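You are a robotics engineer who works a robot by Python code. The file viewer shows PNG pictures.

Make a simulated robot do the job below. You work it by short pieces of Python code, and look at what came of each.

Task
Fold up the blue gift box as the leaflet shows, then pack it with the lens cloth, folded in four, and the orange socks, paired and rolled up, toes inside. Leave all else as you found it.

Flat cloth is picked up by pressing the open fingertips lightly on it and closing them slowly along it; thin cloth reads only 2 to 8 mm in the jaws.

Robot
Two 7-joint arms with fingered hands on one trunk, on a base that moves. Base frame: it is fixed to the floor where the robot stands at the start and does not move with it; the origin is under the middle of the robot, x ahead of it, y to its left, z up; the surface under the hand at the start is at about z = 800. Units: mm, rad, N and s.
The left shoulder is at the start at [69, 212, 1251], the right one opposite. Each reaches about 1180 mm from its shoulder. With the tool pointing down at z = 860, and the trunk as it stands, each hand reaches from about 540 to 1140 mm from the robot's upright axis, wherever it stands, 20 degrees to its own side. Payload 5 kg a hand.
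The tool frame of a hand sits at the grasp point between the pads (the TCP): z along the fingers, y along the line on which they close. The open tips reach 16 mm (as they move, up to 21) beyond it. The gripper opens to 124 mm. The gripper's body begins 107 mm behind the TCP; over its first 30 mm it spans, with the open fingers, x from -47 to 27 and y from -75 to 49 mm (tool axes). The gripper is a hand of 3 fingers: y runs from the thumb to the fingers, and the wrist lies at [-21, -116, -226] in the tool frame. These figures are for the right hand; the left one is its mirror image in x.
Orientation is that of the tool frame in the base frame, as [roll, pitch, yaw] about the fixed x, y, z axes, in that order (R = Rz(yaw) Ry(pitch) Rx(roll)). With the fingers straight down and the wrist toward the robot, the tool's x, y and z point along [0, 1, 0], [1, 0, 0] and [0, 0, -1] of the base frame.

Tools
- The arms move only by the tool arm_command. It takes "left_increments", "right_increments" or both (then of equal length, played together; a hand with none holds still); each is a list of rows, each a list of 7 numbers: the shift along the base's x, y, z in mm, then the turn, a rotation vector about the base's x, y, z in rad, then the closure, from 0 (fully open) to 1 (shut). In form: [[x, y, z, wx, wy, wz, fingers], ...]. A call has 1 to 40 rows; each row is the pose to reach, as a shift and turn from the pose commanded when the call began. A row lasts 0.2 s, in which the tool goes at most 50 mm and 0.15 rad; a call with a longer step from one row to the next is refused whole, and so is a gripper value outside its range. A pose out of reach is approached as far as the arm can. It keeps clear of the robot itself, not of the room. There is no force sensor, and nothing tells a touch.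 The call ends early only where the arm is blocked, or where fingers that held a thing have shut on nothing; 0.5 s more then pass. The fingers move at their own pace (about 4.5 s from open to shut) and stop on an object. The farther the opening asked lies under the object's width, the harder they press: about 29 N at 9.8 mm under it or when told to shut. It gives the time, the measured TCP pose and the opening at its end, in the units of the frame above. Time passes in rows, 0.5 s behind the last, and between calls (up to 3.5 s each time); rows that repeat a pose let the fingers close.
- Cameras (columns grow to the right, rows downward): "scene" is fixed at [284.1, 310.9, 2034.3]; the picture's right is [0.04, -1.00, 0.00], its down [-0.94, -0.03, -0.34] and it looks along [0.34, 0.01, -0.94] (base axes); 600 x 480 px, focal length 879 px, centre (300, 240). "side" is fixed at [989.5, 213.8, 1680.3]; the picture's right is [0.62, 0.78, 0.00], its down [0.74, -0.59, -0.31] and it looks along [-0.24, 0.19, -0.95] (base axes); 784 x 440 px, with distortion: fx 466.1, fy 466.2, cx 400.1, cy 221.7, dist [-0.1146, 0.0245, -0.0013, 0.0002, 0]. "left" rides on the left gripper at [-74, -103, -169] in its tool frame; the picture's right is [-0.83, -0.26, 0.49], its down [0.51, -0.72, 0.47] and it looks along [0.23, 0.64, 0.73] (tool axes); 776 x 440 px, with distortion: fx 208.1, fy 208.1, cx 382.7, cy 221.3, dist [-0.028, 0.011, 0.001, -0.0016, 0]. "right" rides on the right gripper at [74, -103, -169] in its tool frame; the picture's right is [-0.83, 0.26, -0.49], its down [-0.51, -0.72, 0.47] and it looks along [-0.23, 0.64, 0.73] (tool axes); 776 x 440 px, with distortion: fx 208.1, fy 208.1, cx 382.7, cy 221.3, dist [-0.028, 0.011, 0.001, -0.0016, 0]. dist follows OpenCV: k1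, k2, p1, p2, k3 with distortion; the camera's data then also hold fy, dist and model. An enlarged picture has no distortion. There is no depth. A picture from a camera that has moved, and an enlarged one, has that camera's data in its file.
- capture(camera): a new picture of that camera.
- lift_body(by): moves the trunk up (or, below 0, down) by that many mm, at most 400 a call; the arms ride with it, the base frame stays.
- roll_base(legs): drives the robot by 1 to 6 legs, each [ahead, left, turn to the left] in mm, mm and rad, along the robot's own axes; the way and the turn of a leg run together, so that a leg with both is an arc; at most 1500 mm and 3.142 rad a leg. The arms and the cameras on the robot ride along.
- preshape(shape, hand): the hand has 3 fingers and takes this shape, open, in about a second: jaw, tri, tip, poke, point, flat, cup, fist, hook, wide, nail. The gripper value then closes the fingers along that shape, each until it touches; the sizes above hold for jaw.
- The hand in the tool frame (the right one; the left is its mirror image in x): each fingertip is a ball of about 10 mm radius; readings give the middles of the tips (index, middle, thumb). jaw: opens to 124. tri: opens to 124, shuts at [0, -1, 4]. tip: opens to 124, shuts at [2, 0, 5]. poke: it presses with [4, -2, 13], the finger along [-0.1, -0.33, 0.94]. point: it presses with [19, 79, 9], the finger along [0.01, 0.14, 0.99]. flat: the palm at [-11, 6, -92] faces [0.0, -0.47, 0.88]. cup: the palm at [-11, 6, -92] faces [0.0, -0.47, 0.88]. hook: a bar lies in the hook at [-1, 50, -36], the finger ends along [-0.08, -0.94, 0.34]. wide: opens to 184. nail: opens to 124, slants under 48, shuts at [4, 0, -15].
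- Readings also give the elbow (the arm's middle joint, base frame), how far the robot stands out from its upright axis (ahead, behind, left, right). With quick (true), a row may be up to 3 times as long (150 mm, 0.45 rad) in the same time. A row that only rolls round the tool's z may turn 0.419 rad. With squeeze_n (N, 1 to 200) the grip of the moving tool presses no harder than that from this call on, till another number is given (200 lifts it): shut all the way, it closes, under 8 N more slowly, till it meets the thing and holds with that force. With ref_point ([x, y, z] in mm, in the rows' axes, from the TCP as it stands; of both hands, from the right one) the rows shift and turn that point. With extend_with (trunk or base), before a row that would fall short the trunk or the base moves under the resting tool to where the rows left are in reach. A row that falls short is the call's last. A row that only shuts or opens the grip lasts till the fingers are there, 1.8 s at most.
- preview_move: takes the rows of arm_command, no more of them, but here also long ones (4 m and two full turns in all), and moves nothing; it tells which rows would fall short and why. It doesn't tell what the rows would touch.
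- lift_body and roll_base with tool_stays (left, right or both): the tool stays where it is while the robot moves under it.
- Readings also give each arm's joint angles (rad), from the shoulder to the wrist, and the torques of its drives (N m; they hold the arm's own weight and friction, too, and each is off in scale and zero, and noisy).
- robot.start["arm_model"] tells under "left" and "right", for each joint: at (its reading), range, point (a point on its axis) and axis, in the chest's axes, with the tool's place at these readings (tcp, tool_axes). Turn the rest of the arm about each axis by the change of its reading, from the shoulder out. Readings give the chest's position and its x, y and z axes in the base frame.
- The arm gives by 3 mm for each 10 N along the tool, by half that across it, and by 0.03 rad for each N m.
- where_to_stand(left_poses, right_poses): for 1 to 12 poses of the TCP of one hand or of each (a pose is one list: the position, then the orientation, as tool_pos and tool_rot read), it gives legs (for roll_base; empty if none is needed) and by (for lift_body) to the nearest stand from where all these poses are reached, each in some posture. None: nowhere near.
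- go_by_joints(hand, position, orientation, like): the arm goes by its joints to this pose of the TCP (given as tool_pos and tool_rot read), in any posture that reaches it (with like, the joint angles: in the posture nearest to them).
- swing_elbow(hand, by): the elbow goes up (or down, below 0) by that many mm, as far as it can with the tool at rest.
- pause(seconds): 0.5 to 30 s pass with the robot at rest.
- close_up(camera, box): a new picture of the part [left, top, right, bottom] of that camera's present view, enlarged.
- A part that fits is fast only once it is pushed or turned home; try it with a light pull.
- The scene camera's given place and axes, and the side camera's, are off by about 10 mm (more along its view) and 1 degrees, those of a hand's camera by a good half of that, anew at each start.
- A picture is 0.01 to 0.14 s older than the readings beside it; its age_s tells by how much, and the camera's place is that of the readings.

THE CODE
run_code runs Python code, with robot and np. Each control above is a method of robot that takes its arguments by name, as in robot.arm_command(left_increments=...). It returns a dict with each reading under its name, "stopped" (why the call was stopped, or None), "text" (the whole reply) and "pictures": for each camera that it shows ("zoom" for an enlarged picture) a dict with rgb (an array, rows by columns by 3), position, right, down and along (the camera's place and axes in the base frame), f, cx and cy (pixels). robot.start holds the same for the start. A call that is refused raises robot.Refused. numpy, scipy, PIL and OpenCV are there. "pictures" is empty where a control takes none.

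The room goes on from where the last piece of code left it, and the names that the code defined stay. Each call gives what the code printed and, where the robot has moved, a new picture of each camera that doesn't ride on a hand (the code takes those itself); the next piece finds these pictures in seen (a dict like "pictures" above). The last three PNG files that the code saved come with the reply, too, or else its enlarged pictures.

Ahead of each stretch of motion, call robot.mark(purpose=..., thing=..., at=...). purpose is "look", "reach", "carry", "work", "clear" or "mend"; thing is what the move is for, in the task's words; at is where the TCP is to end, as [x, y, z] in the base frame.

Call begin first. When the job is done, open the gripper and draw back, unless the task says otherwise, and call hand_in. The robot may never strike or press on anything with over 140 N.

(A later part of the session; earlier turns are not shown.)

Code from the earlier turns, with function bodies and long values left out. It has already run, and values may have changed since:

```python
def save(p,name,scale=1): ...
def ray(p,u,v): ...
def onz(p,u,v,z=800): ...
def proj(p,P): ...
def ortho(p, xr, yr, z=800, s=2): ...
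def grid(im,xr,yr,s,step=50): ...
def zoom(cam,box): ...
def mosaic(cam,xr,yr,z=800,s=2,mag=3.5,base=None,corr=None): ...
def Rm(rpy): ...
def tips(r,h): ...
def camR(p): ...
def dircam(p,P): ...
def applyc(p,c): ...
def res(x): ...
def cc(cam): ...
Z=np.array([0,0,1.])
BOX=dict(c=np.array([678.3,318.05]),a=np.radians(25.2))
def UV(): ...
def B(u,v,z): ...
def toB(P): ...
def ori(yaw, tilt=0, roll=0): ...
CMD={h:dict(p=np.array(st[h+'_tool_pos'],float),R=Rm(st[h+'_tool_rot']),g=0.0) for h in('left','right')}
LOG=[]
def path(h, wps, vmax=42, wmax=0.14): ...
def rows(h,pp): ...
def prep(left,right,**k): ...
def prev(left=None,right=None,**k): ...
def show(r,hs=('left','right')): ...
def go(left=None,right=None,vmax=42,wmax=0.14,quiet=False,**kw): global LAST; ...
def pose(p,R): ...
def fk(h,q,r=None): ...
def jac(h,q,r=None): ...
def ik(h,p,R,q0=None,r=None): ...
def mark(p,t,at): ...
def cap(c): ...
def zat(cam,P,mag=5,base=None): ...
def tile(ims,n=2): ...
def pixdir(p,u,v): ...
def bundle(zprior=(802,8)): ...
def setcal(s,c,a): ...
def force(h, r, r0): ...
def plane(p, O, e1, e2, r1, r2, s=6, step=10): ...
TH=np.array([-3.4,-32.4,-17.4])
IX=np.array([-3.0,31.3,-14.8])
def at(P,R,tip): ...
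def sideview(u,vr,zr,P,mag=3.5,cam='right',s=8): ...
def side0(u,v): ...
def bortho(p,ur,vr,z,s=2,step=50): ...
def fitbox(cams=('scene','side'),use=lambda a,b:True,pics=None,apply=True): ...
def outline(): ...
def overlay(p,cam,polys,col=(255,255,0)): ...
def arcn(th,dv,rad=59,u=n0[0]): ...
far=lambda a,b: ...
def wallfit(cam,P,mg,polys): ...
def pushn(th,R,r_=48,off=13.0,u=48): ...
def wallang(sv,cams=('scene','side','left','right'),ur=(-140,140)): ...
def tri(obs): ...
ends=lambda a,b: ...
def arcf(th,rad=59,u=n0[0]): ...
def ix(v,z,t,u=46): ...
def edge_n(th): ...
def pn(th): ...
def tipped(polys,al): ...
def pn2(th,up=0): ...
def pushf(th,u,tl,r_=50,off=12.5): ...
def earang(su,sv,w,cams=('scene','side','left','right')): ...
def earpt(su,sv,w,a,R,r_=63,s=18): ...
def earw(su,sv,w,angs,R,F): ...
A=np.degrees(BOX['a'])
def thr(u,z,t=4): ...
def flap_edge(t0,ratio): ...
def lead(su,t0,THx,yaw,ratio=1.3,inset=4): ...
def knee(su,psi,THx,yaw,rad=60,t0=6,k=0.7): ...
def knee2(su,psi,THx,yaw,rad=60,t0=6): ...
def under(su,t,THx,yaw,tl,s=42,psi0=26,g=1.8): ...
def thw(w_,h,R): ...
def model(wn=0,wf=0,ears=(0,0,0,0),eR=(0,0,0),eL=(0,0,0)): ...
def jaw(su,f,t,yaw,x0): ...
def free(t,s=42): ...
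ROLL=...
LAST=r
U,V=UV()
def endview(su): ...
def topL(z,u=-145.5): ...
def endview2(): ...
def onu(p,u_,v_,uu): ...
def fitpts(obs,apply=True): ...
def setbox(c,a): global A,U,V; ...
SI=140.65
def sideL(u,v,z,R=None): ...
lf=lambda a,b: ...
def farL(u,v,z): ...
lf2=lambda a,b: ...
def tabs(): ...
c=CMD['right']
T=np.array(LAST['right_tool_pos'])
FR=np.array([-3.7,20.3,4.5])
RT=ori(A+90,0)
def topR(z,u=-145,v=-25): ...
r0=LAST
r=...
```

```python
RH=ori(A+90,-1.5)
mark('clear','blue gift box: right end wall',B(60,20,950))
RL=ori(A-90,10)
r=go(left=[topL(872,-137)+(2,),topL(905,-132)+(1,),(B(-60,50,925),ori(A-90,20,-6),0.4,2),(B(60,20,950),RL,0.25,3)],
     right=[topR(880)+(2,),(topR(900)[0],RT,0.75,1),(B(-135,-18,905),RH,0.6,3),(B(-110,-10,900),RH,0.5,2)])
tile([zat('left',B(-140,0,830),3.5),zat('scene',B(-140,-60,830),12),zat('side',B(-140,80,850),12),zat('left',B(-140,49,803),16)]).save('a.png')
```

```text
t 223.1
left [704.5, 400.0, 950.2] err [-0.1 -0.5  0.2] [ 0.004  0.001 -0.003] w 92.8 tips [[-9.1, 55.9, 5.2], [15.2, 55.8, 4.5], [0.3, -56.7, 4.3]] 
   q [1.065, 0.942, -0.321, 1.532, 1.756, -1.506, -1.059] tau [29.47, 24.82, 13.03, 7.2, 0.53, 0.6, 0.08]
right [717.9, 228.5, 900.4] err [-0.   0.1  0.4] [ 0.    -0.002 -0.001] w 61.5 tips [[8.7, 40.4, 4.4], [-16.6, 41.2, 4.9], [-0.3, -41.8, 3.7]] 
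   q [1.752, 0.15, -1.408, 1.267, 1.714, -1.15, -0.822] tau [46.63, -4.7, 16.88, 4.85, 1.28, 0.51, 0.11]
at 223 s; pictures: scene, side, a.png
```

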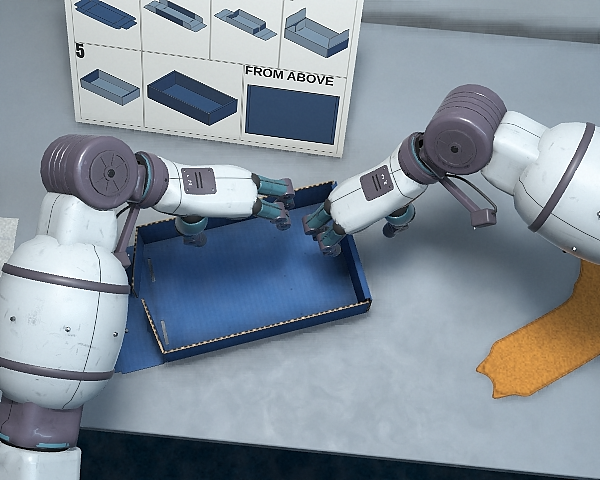

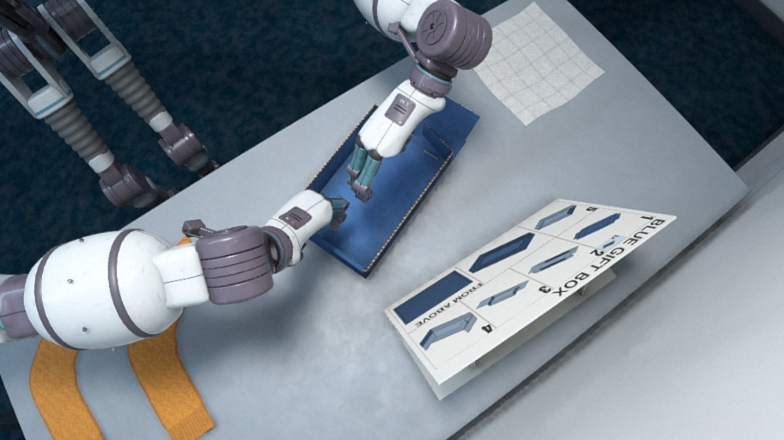

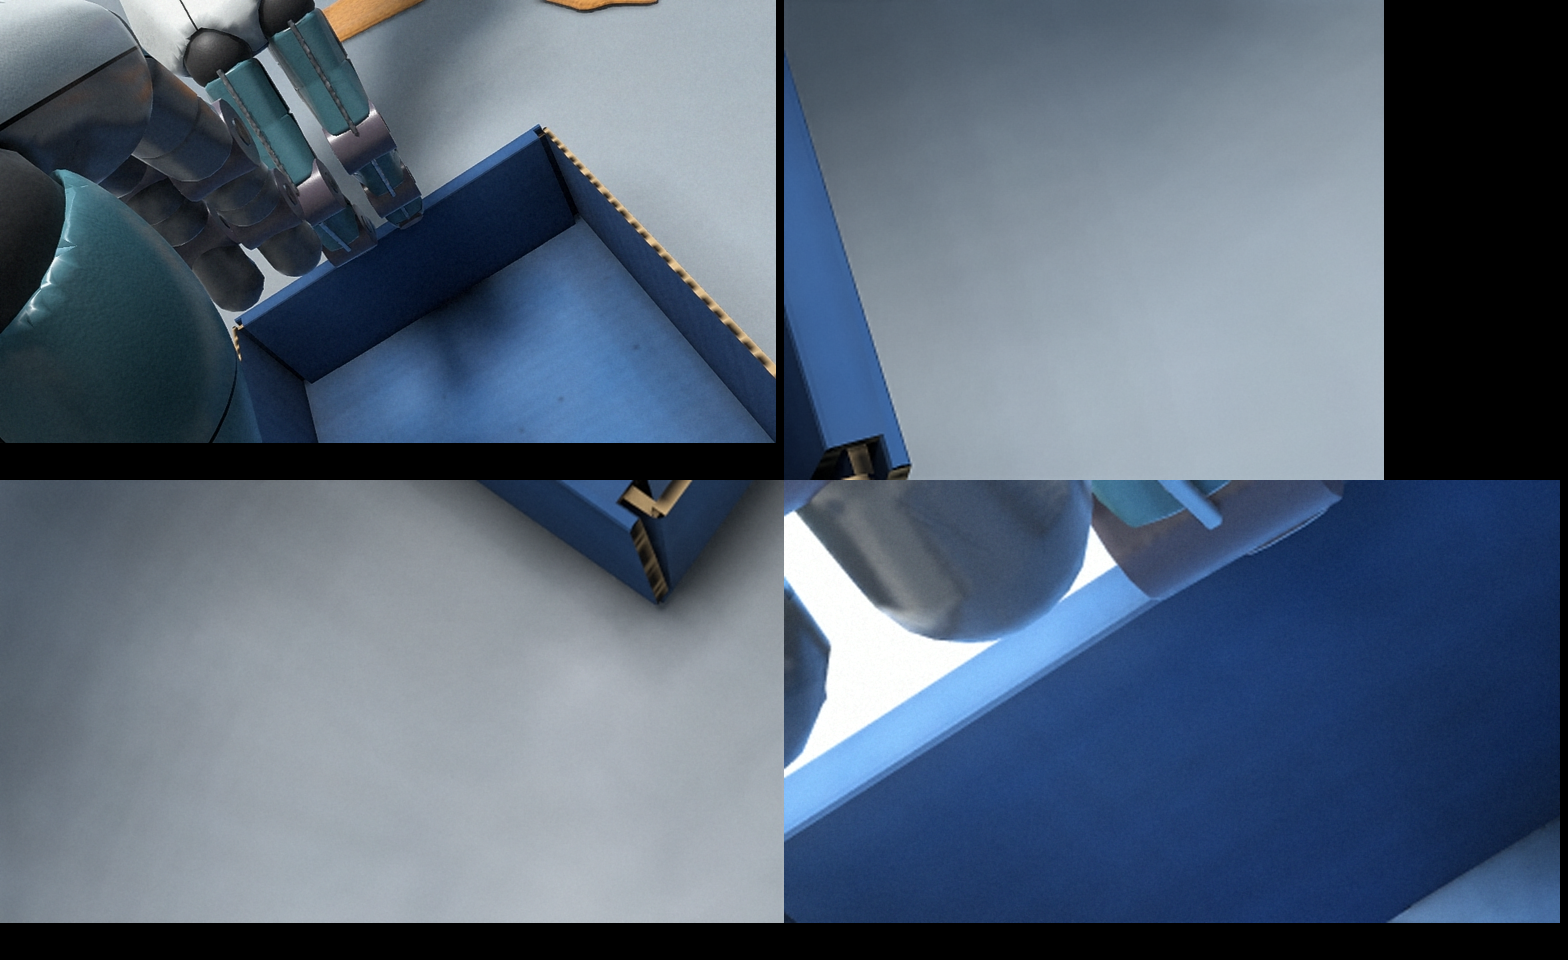

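```python
zs=[zoom('scene',[110,250,230,346]),zoom('scene',[300,260,400,340]),zoom('side',[395,90,495,146+30]),zoom('side',[330,235,410,280])]
tile(zs).save('a.png')
```

```text
at 223 s; pictures: a.png
```

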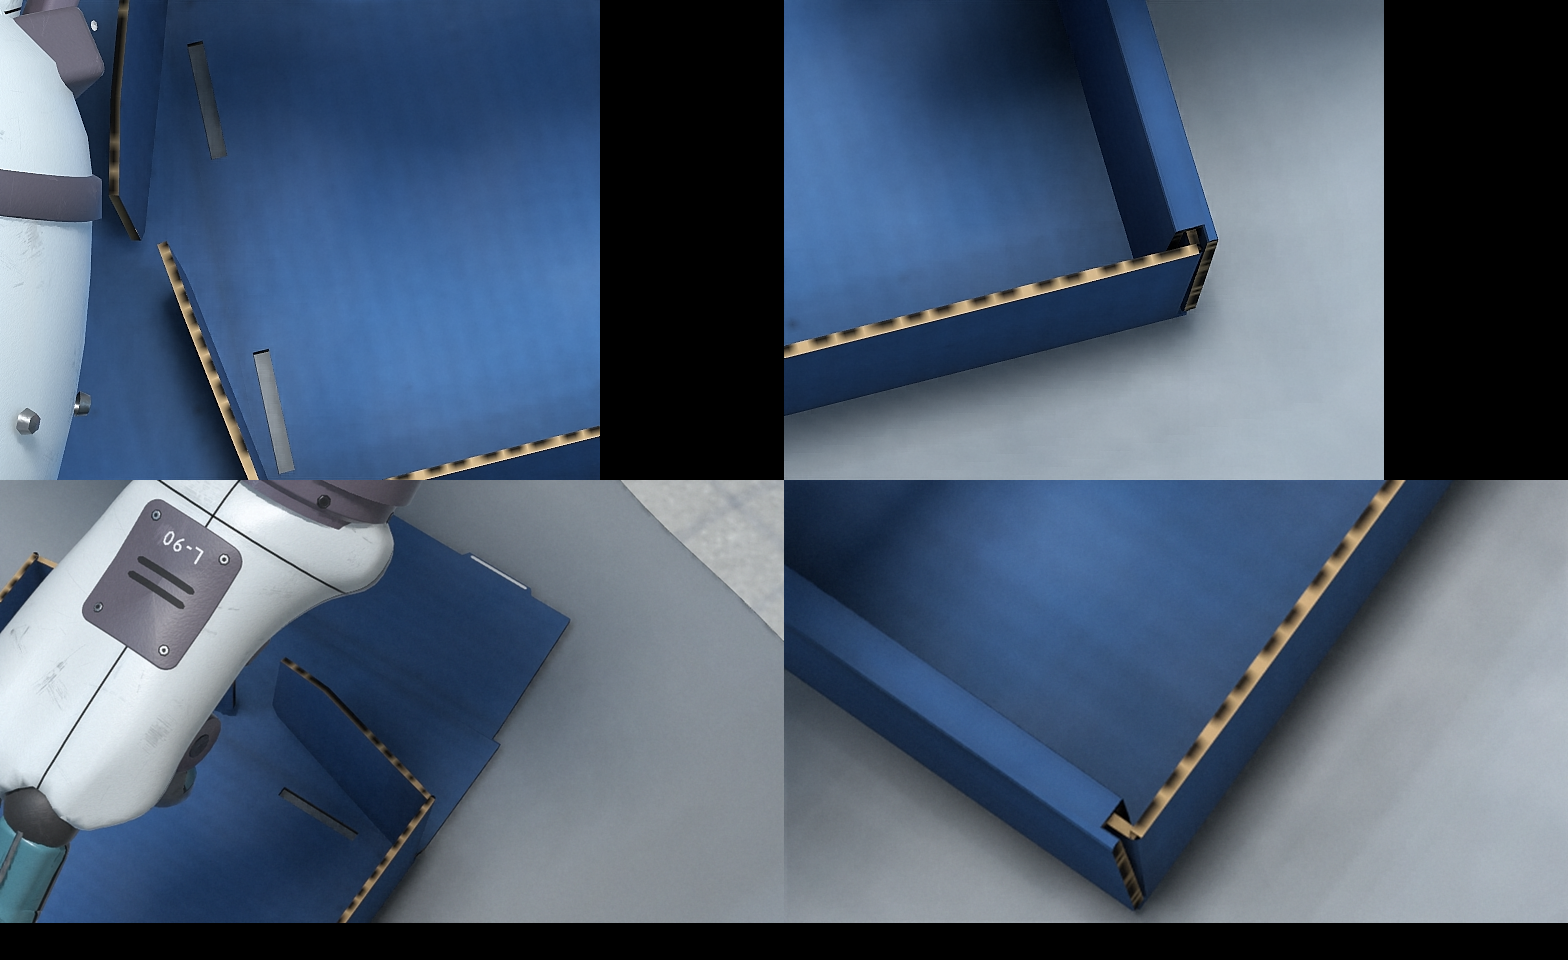

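```python
s0,s1,d0=cc('scene')(zs[0]),cc('scene')(zs[1]),cc('side')(zs[2])
fitpts([(s0,202,40,(SI,67.6,801.8)),(s0,227,156,(SI,30.5,801.8)),(s0,269,349,(SI,-30.5,801.8)),(s0,295,470,(SI,-67.6,801.8)),(s1,402,315,(-146.6,-93.75,799.8)),
 (d0,570,141,(280,86.6,801.8)),(d0,278,315,(SI,30.5,801.8)),(d0,353,359,(SI,67.6,801.8))])
print(B(280,0,800),B(296,0,800),B(280,87,800),B(280,-87,800))
pd=cc('side')(cap('side'))
print([onz(pd,*q,800.5).round(0) for q in ((533,2),(604,72),(528,126),(456,48))])
def thl(u,z,t=6): R=ori(A-90,t); return (at(B(u,0,z),R,TH),R,None)
RH=ori(A+90,-1.5)
prev(left=[thl(296,900),thl(296,810),knee2(1,30,TH,A-90),knee2(1,66,TH,A-90)],vmax=140,wmax=.4)
for t in (2,40,74): print(under(1,t,TH,A-90,15)[0])
```

```text
fit [685.  381.6] 16.73 res [[0.2, -0.1], [0.5, -0.1], [0.2, -0.1], [0.2, -0.1], [-0.2, 1.5], [-1.0, -0.0], [-0.3, -0.2], [0.4, -1.0]]
[604.39  649.768 800.   ] [599.785 665.091 800.   ] [687.709 674.805 800.   ] [521.07  624.731 800.   ]
[array([526., 999., 800.]), array([776., 986., 800.]), array([769., 743., 800.]), array([516., 755., 801.])]
5 rows: every row is in reach
left fingertips at the last pose, as now bent (base frame): [[630.0, 547.0, 807.0], [653.0, 554.0, 807.0], [609.0, 646.0, 859.0]]
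[623.753 597.144 805.662]
[639.461 544.87  881.179]
[661.609 471.163 884.116]
at 223 s; pictures: scene, side
```

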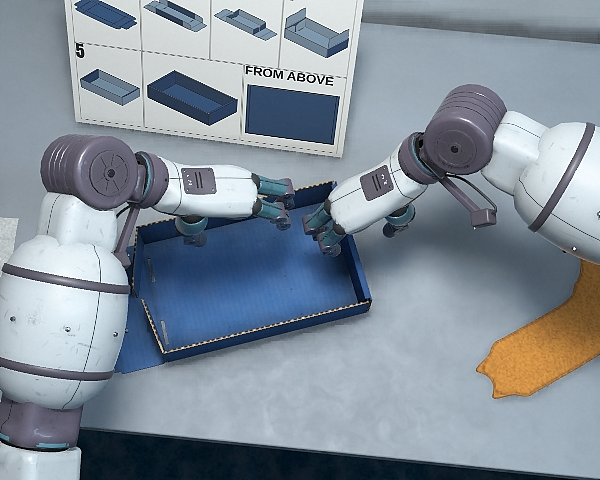

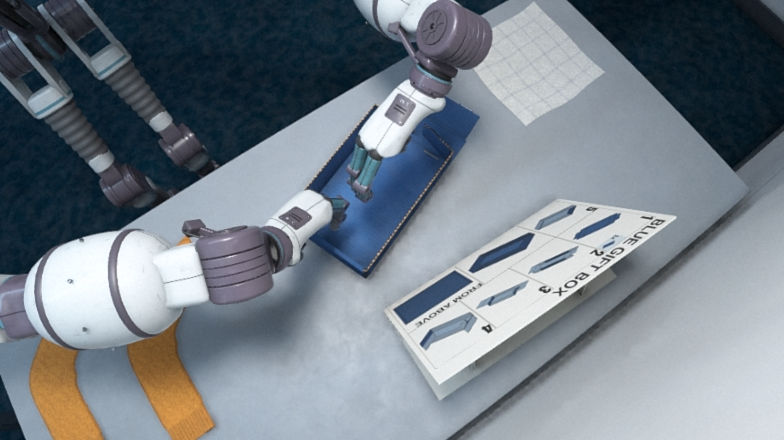

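```python
mark('reach','blue gift box: left end flap edge; right hand holds the floor',thl(297,812)[0])
robot.preshape(shape='nail',hand='left'); CMD['left']['g']=0
Lw=[(B(130,5,950),ori(A-90,8),0.3,4),(thl(290,900)[0],thl(290,900)[1],0.65,4),thl(298,850)+(3,),thl(298,824)+(3,)]
Rw=[(B(-70,-3,897),RH,0.3,4),(B(-60,-3,850),RH,0.3,3),(B(-60,-3,820),RH,0.3,3),(B(-60,-3,801),RH,0.3,4)]
r=go(left=Lw,right=Rw,squeeze_n=200)
print(toB(tips(r,'left')))
fitbox(use=lf); setbox(BOX['c'],BOX['a']); print(BOX,A,toB(tips(r,'left')))
M=model(87,87,(90,90,81,76),(90,90,90),(0,0,0))
tile([zat('left',B(275,0,805),3),zat('side',B(270,0,810),7),zat('scene',B(270,0,810),5),wallfit('right',(200,0,810),3,M)]).save('a.png')
```

```text
t 228.2
left [612.9, 635.2, 810.0] err [ 0.6 -0.2 -0.1] [-0.002  0.001 -0.002] w 43.2 tips [[-3.1, 32.0, -14.9], [13.3, -4.9, -57.7], [-2.9, -31.8, -17.1]] 
   q [0.791, 1.08, -0.185, 1.175, 1.827, -1.545, -1.562] tau [22.54, 39.23, 12.3, 6.72, 0.5, -0.04, 0.07]
right [698.5, 324.5, 815.9] err [-0.9  1.2 14.9] [ 0.022 -0.001 -0.   ] w 87.6 tips [[8.8, 53.4, 5.4], [-15.6, 51.1, 4.5], [-0.5, -54.1, 4.0]] 
   q [1.686, -0.054, -1.494, 1.03, 1.731, -1.044, -0.937] tau [26.14, -5.71, 0.9, 2.04, -1.45, -0.74, -0.19]
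[[233.372   0.837 828.226]
 [274.585  17.393 866.824]
 [297.043   1.149 823.625]]
59 pts; du,dv [ 2.292 -2.407] da deg -0.49903021913673473 grow -1.0011476283737182 mad 0.26012043769162074
{'c': array([682.003, 383.116]), 'a': 0.2831970623993637} 16.22599644598656 [[231.099   1.231 828.226]
 [272.454  17.427 866.824]
 [294.771   0.988 823.625]]
at 228 s; pictures: scene, side, a.png
```

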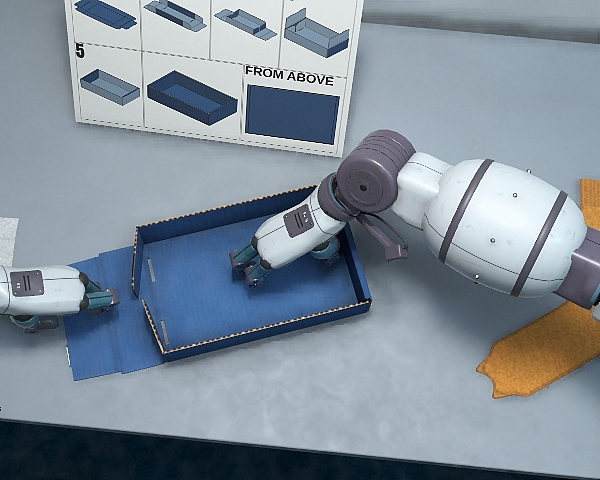

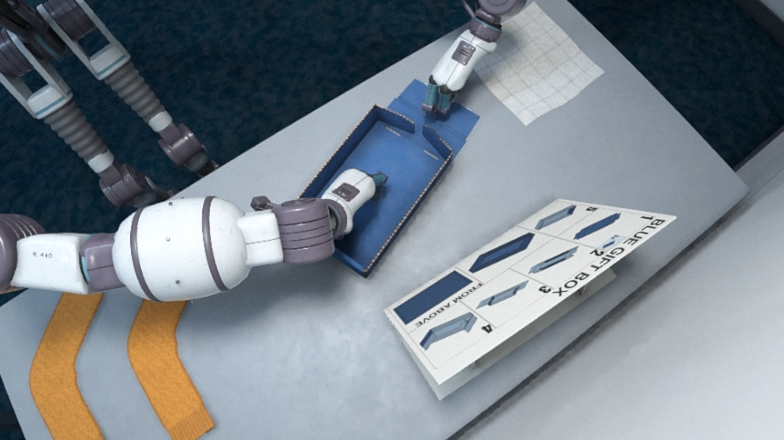

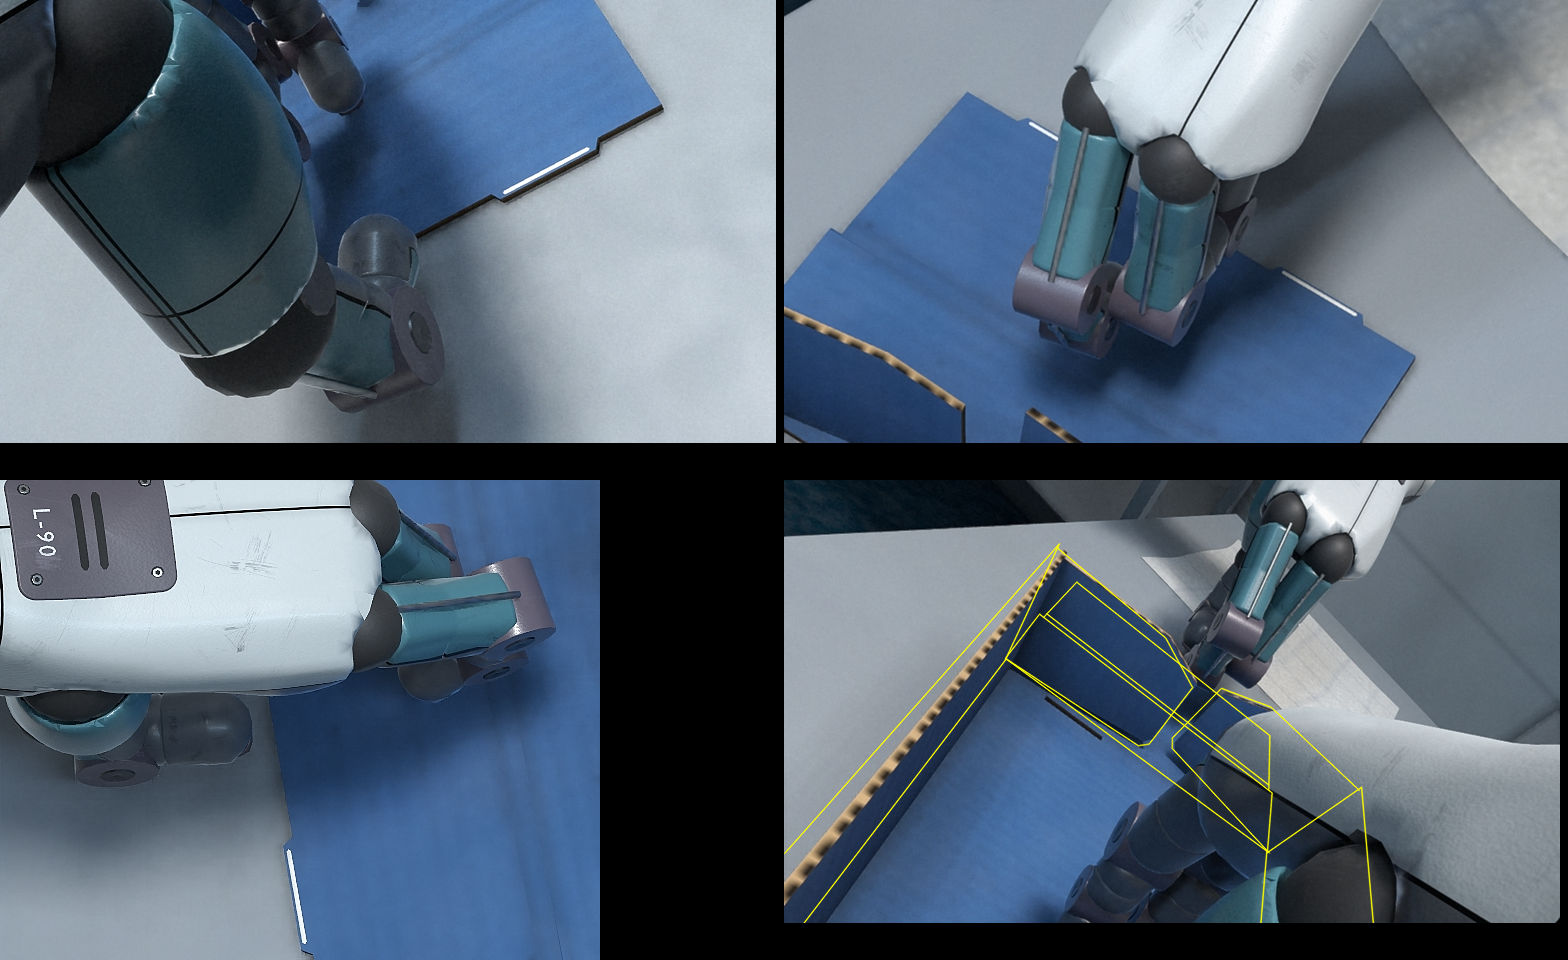

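```python
zd=zat('side',B(270,0,810),7); D=cc('side')(zd)
mark('work','blue gift box: lift the left end flap with the thumb nail',thl(287,808.5)[0])
r0=LAST
r=go(left=[thl(298,813)+(1,),thl(297,808.5)+(1,),thl(287,808.5)+(3,)])
e=np.array(r['left_tool_pos'])-CMD['left']['p']; print('err u',e@U,toB(tips(r,'left')),force('left',r,r0))
tile([zat('left',B(280,0,805),6),zat('scene',B(280,0,810),10)]).save('a.png')
```

```text
t 229.7
left [614.6, 630.5, 797.9] err [0.  3.6 3.3] [ 0.008 -0.002 -0.002] w 43.5 tips [[-3.1, 32.0, -14.9], [13.3, -4.9, -57.7], [-3.0, -33.4, -15.7]] 
   q [0.794, 1.075, -0.211, 1.175, 1.824, -1.522, -1.573] tau [20.32, 32.06, 9.94, 7.86, 1.2, -0.14, 0.13]
err u 3.4059971930046955 [[225.976   1.169 815.835]
 [266.835  17.503 854.901]
 [291.142   1.434 810.259]] [-0.949  6.759  5.379]
at 230 s; pictures: scene, side, a.png
```

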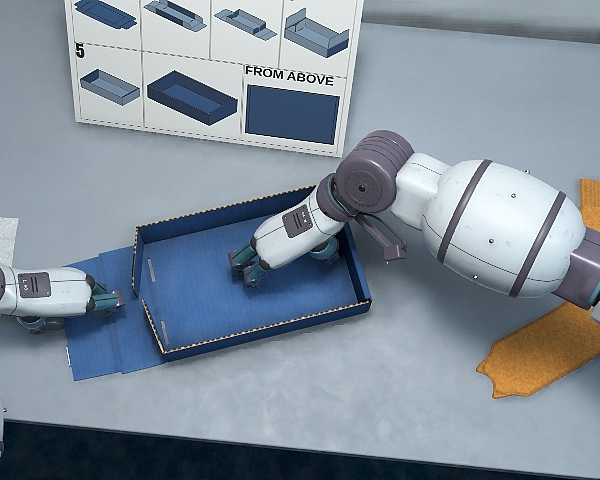

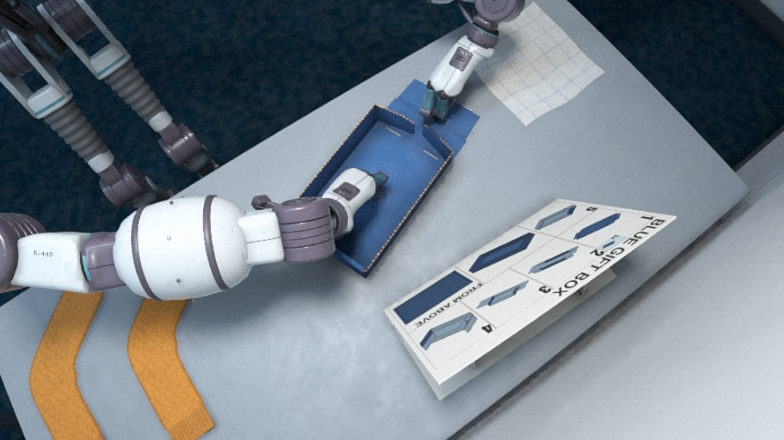

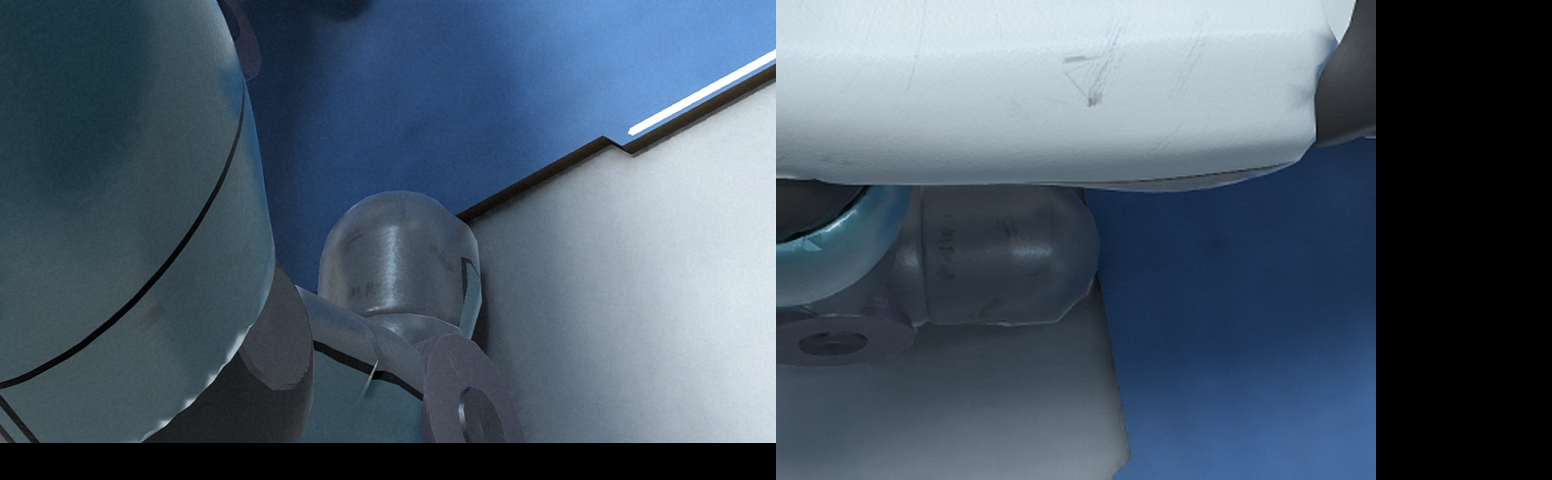

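```python
def kL(psi,rad=60):
    p,R,g=knee2(1,psi,TH,A-90,rad); return (p+min(psi/3,1)*1.5*Z+0.5*U,R,g,1)
r=go(left=[kL(p) for p in (2,5,9,14,20,26,32)])
e=np.array(r['left_tool_pos'])-CMD['left']['p']; print('err u,z',e@U,e[2],toB(tips(r,'left')))
M=model(87,87,(90,90,81,76),(90,90,90),(0,16,16))
tile([zat('left',B(265,0,825),3),wallfit('scene',(240,-40,810),5,M),wallfit('side',(240,60,810),7,M)]).save('a.png')
```

```text
t 231.6
left [616.3, 626.1, 821.2] err [-0.2  5.7  1.9] [ 0.004 -0.005  0.003] w 44.1 tips [[-3.1, 32.0, -14.9], [13.3, -4.9, -57.7], [-2.6, -33.0, -16.5]] 
   q [0.86, 1.145, -0.347, 1.407, 1.527, -1.491, -1.307] tau [23.53, 25.65, 11.58, 9.35, 2.75, 0.6, 0.33]
err u,z 5.568087617266087 1.9331994918999271 [[216.809   1.774 826.811]
 [240.715  17.8   878.135]
 [278.922   1.985 846.041]]
at 232 s; pictures: scene, side, a.png
```

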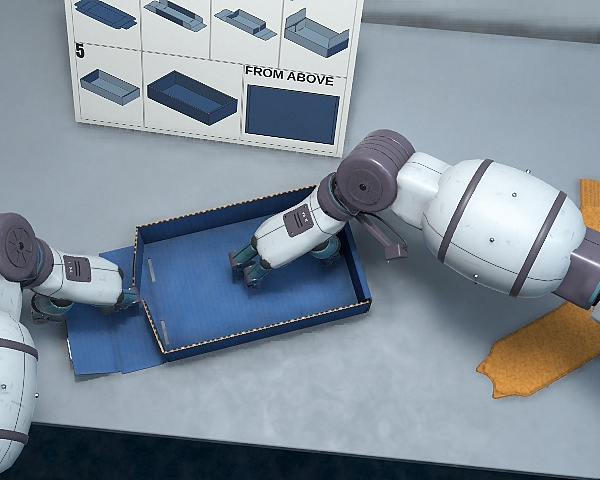

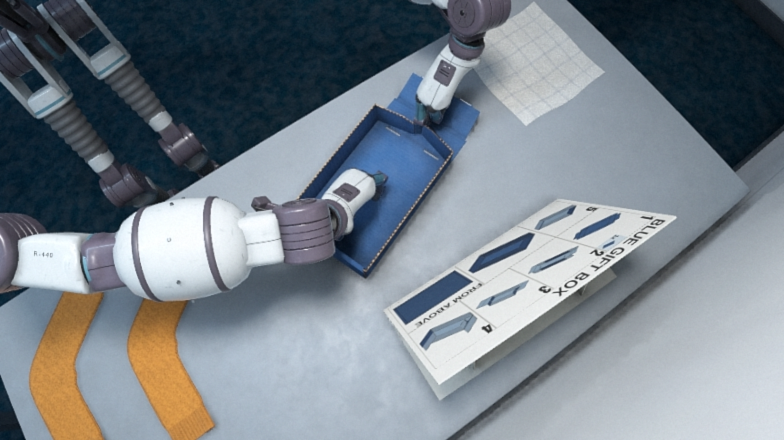

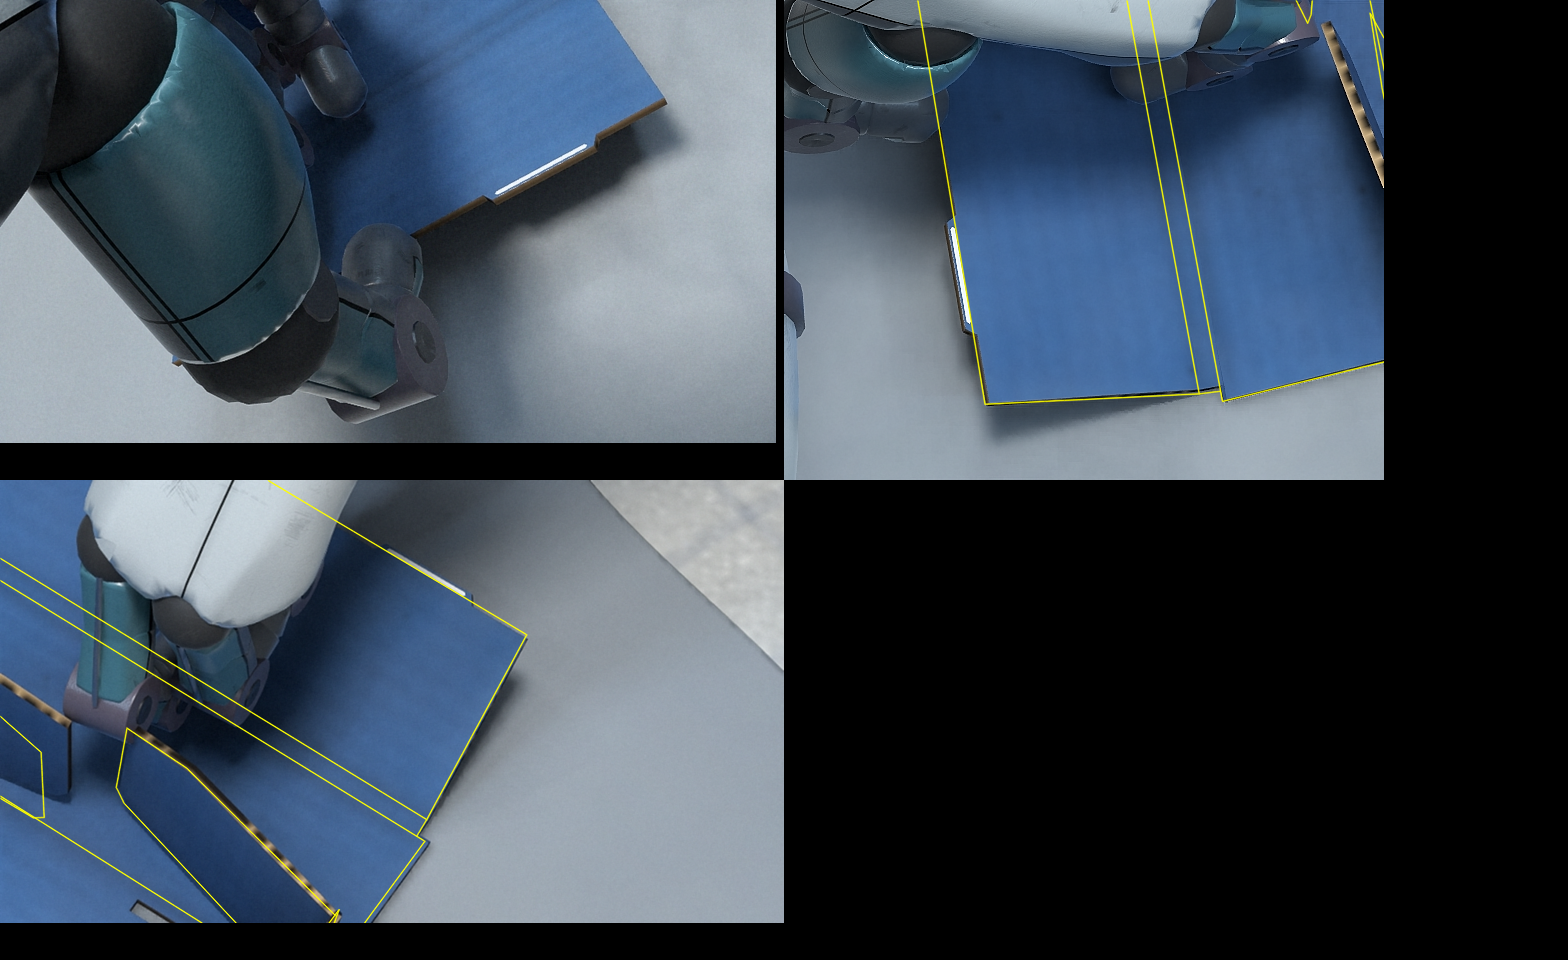

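```python
r=go(left=[kL(p) for p in (39,46,53,60,66)]+[kL(64,66),kL(58,75),thl(290,850,-12)+(2,),thl(297,836,-6)+(1,),thl(297,823,3)+(2,)])
print(toB(tips(r,'left')))
M=model(87,87,(90,90,81,76),(90,90,90),(0,10,16))
tile([zat('left',B(265,0,825),3),wallfit('scene',(240,-40,810),5,M),wallfit('side',(240,60,810),7,M)]).save('a.png')
```

```text
t 234.6
left [612.6, 637.6, 808.2] err [1.  0.3 0.9] [-0.001 -0.    -0.   ] w 43.8 tips [[-3.1, 32.0, -14.9], [13.3, -4.9, -57.7], [-2.6, -33.0, -16.5]] 
   q [0.801, 1.101, -0.23, 1.197, 1.81, -1.517, -1.548] tau [22.99, 38.85, 12.91, 6.12, 0.41, -0.09, 0.14]
[[232.585   1.365 824.793]
 [271.722  17.773 865.555]
 [297.578   1.878 822.909]]
at 235 s; pictures: scene, side, a.png
```

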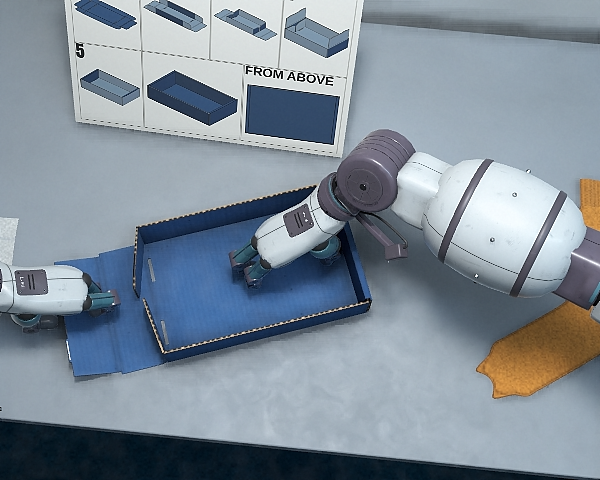

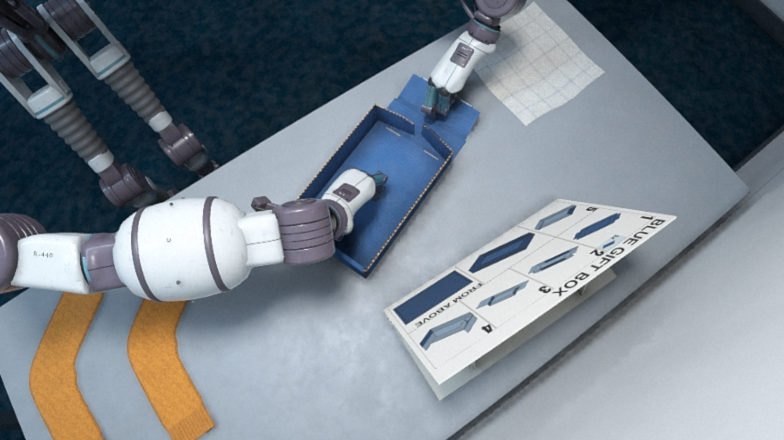

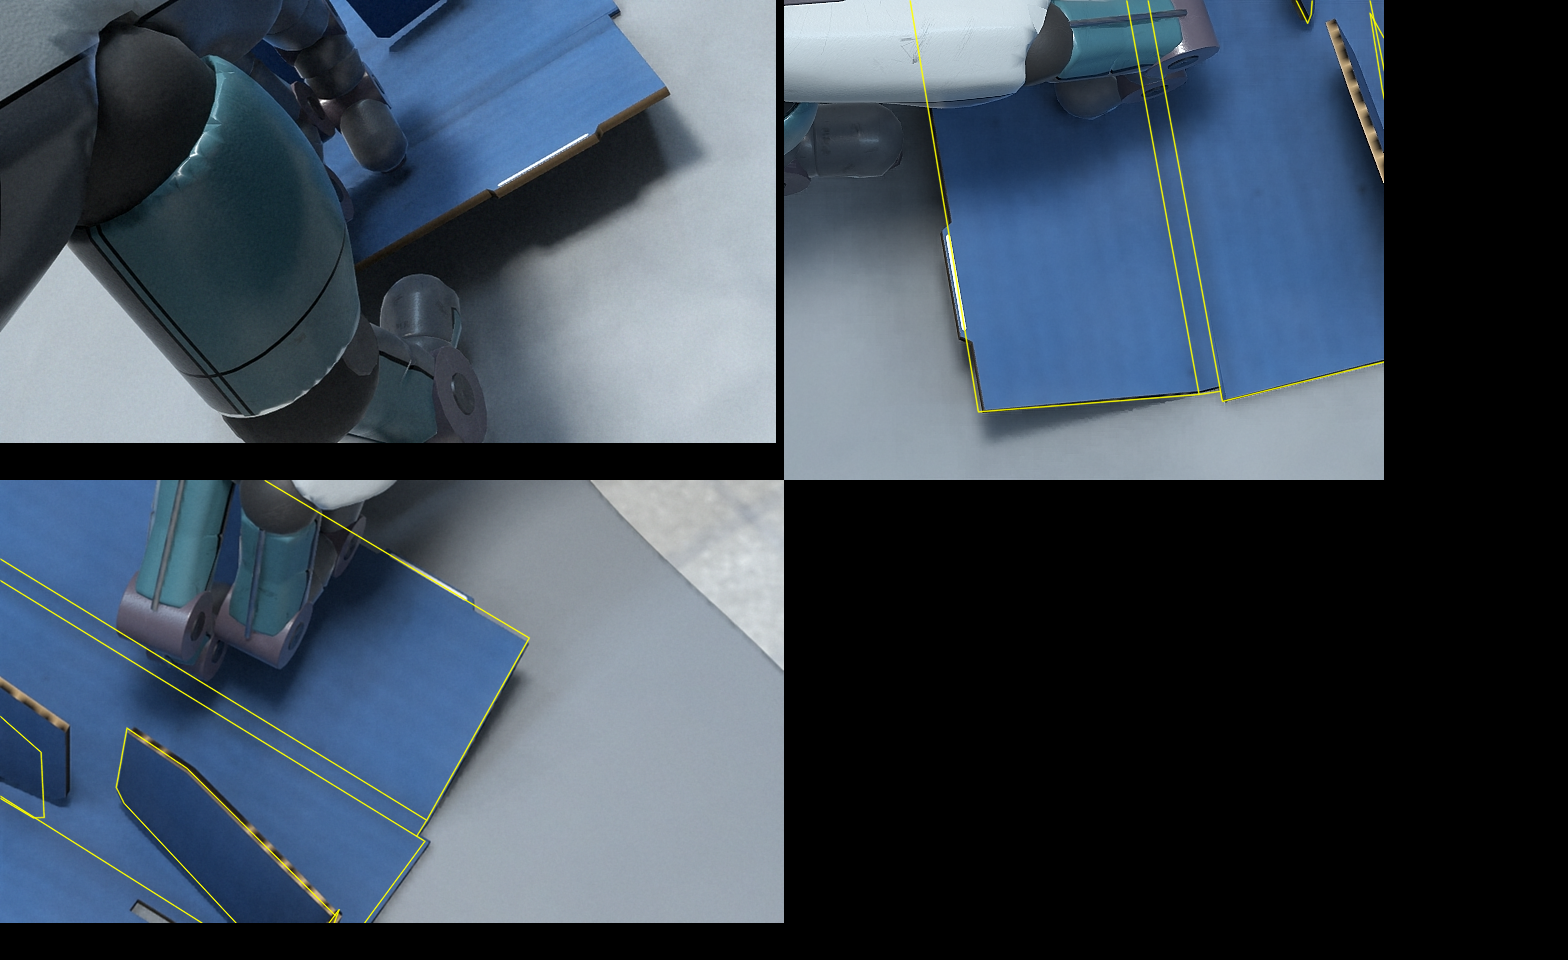

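```python
def uL(t):
    p,R,g=under(1,t,TH,A-90,np.interp(t,[2,14,35,74],[8,20,20,10])); return (p+1.5*Z+1.0*U,R,g,1)
up=[thl(292,814,8)+(1,),thl(275,813.5,8)+(2,)]+[uL(t) for t in (2,5,9,14,20,26,32,38,44,50,56,62,68,74)]
prev(left=up)
for t in (2,20,40,60,74,29): print(t,toB(uL(t)[0]+uL(t)[1]@TH).round(1),toB(uL(t)[0]+uL(t)[1]@IX).round(1))
for t in (0,.5,1):
    f,th=free(t); p,R,g=jaw(1,f,th,A-90,2); print(t,f.round(1),th.round(1),round(g,2))
prev(left=[jaw(1,*free(t),A-90,2) for t in (0,.5,1)]+[jaw(1,f,th,A-90,2) for f,th in ROLL],vmax=140,wmax=.4)
```

```text
17 rows: every row is in reach
left fingertips at the last pose, as now bent (base frame): [[664.0, 446.0, 903.0], [668.0, 491.0, 938.0], [646.0, 508.0, 893.0]]
2 [260.8  -0.  815.6] [197.4   0.4 821.9]
20 [243.8  -0.  858.5] [183.1   0.4 877.8]
40 [206.2  -0.  891.1] [145.1   0.4 909.1]
60 [159.9  -0.  901. ] [ 97.4   0.4 913.4]
74 [129.3  -0.  894. ] [ 66.1   0.4 902.5]
29 [228.8  -0.  875.7] [168.    0.4 895. ]
0 [86.1 73.9] [145.4  47.5] 0.64
0.5 [ 32.9 105.9] [89.7 74.4] 0.64
1 [-26.8 101.9] [27.1 65.5] 0.64
9 rows: every row is in reach
left fingertips at the last pose, as now bent (base frame): [[647.0, 487.0, 839.0], [654.0, 519.0, 886.0], [629.0, 548.0, 852.0]]
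at 235 s; pictures: scene, side
```

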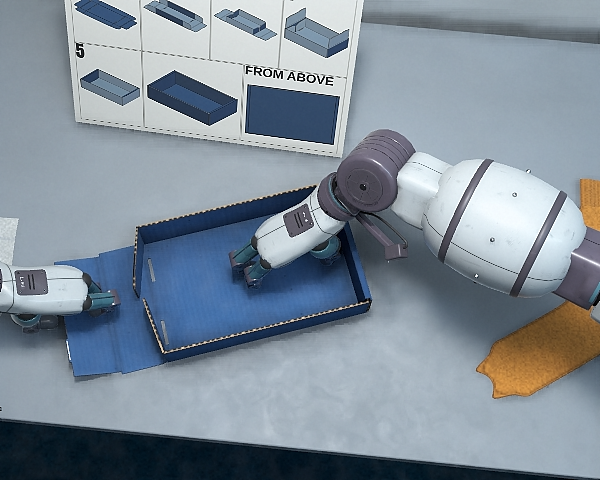

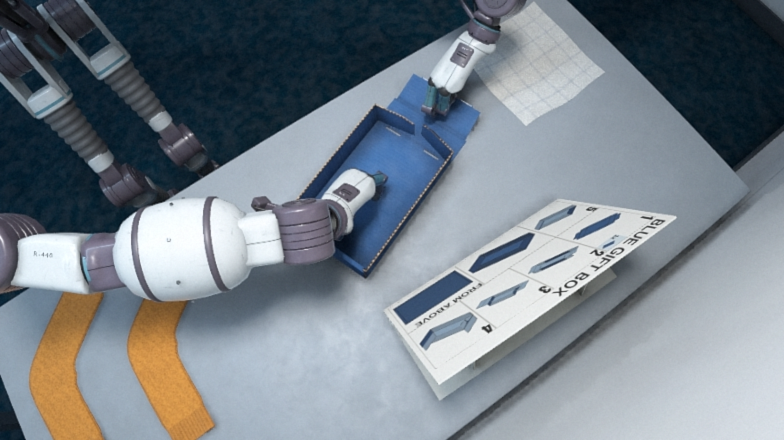

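```python
mark('work','blue gift box: fold the left end wall up',up[-1][0])
r=go(left=up)
print(toB(tips(r,'left')))
M=model(87,87,(90,90,90,90),(90,90,90),(74,35,50))
tile([wallfit('right',(140,0,860),3,M),wallfit('scene',(140,-60,850),5,M),wallfit('side',(140,60,850),7,M),zat('left',B(130,-60,860),2.5)]).save('a.png')
```

```text
t 239.0
left [659.9, 474.2, 882.4] err [ 1.  -0.5 -0.1] [-0.002 -0.004  0.002] w 43.8 tips [[-3.1, 32.0, -14.9], [13.3, -4.9, -57.7], [-3.2, -31.4, -17.4]] 
   q [0.855, 1.044, -0.25, 1.487, 1.845, -1.424, -1.236] tau [25.31, 31.78, 13.84, 6.3, 0.46, 0.51, 0.17]
[[ 64.762   1.12  902.709]
 [108.672  17.334 938.366]
 [127.607   0.933 893.97 ]]
at 239 s; pictures: scene, side, a.png
```

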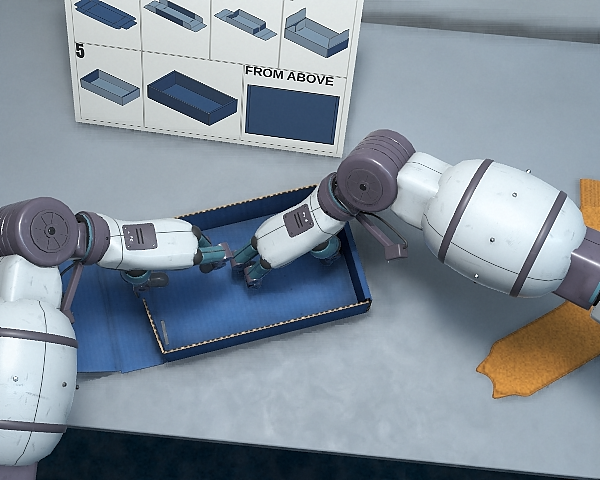

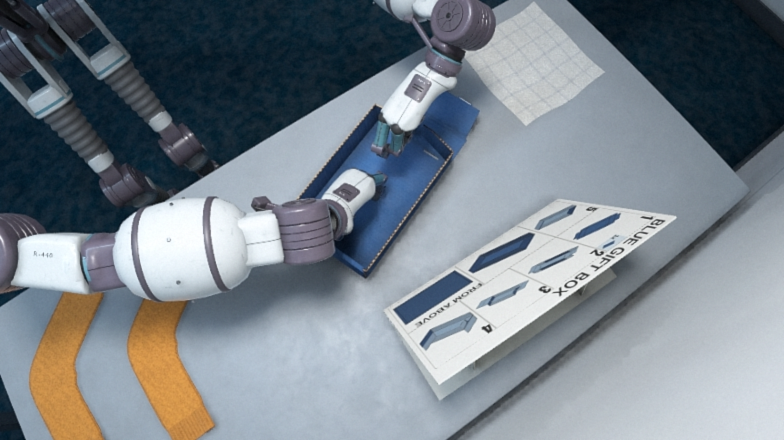

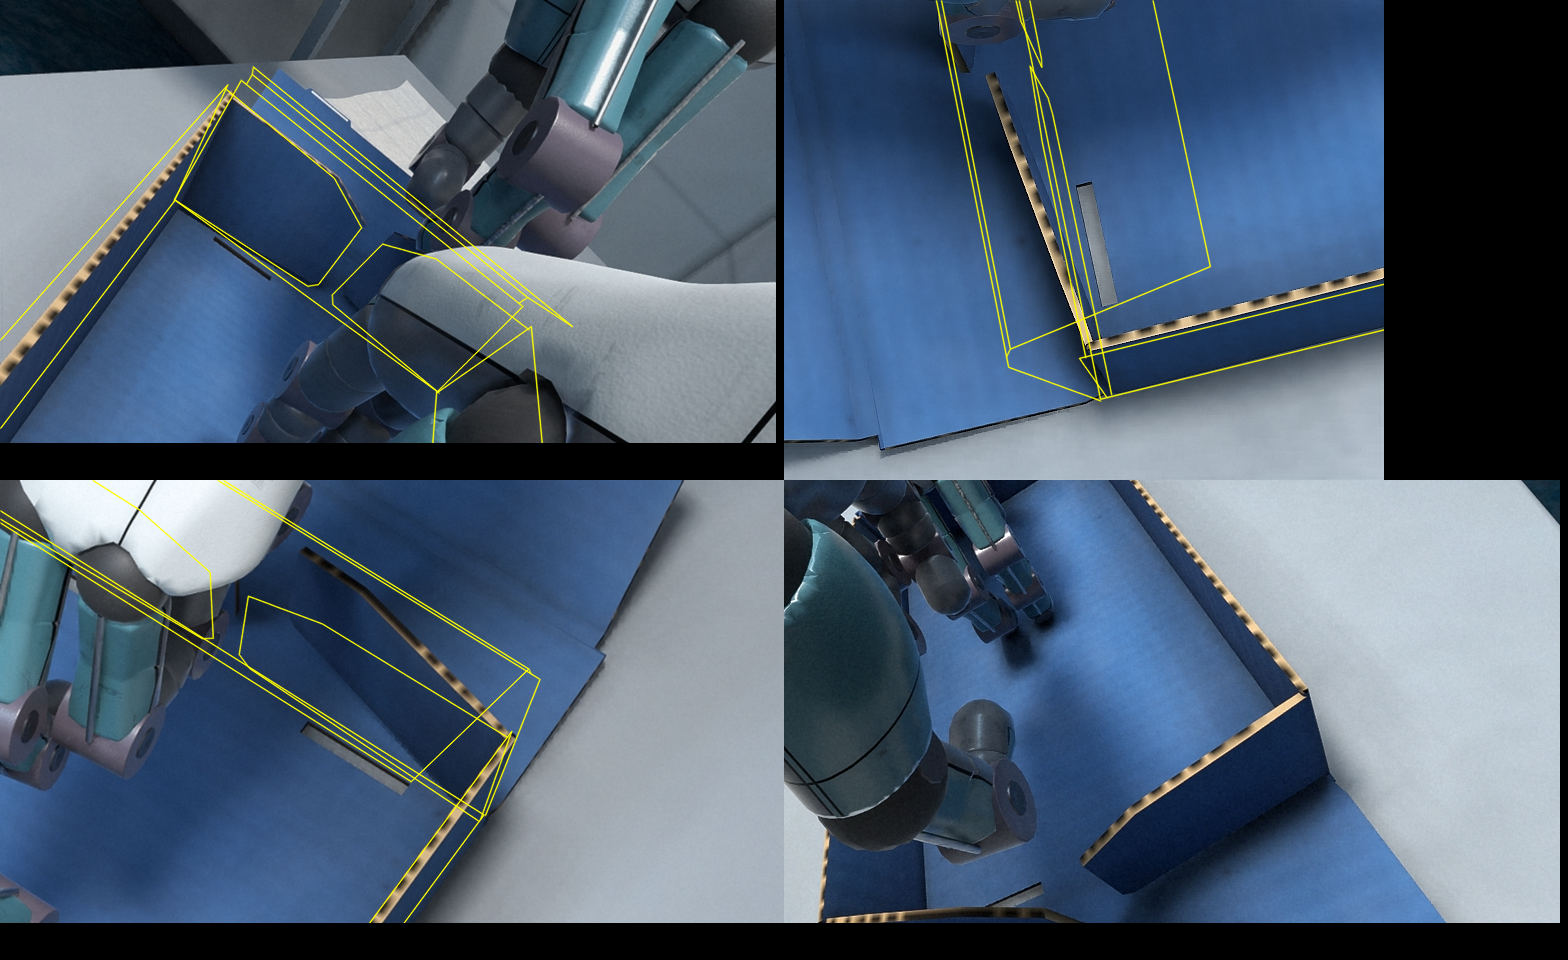

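```python
za=zat('scene',B(235,-80,815),7); zb=zat('side',B(235,70,815),8); zc=zat('right',B(240,-70,830),8)
tile([za,zb,zc]).save('a.png')
```

```text
at 239 s; pictures: a.png
```

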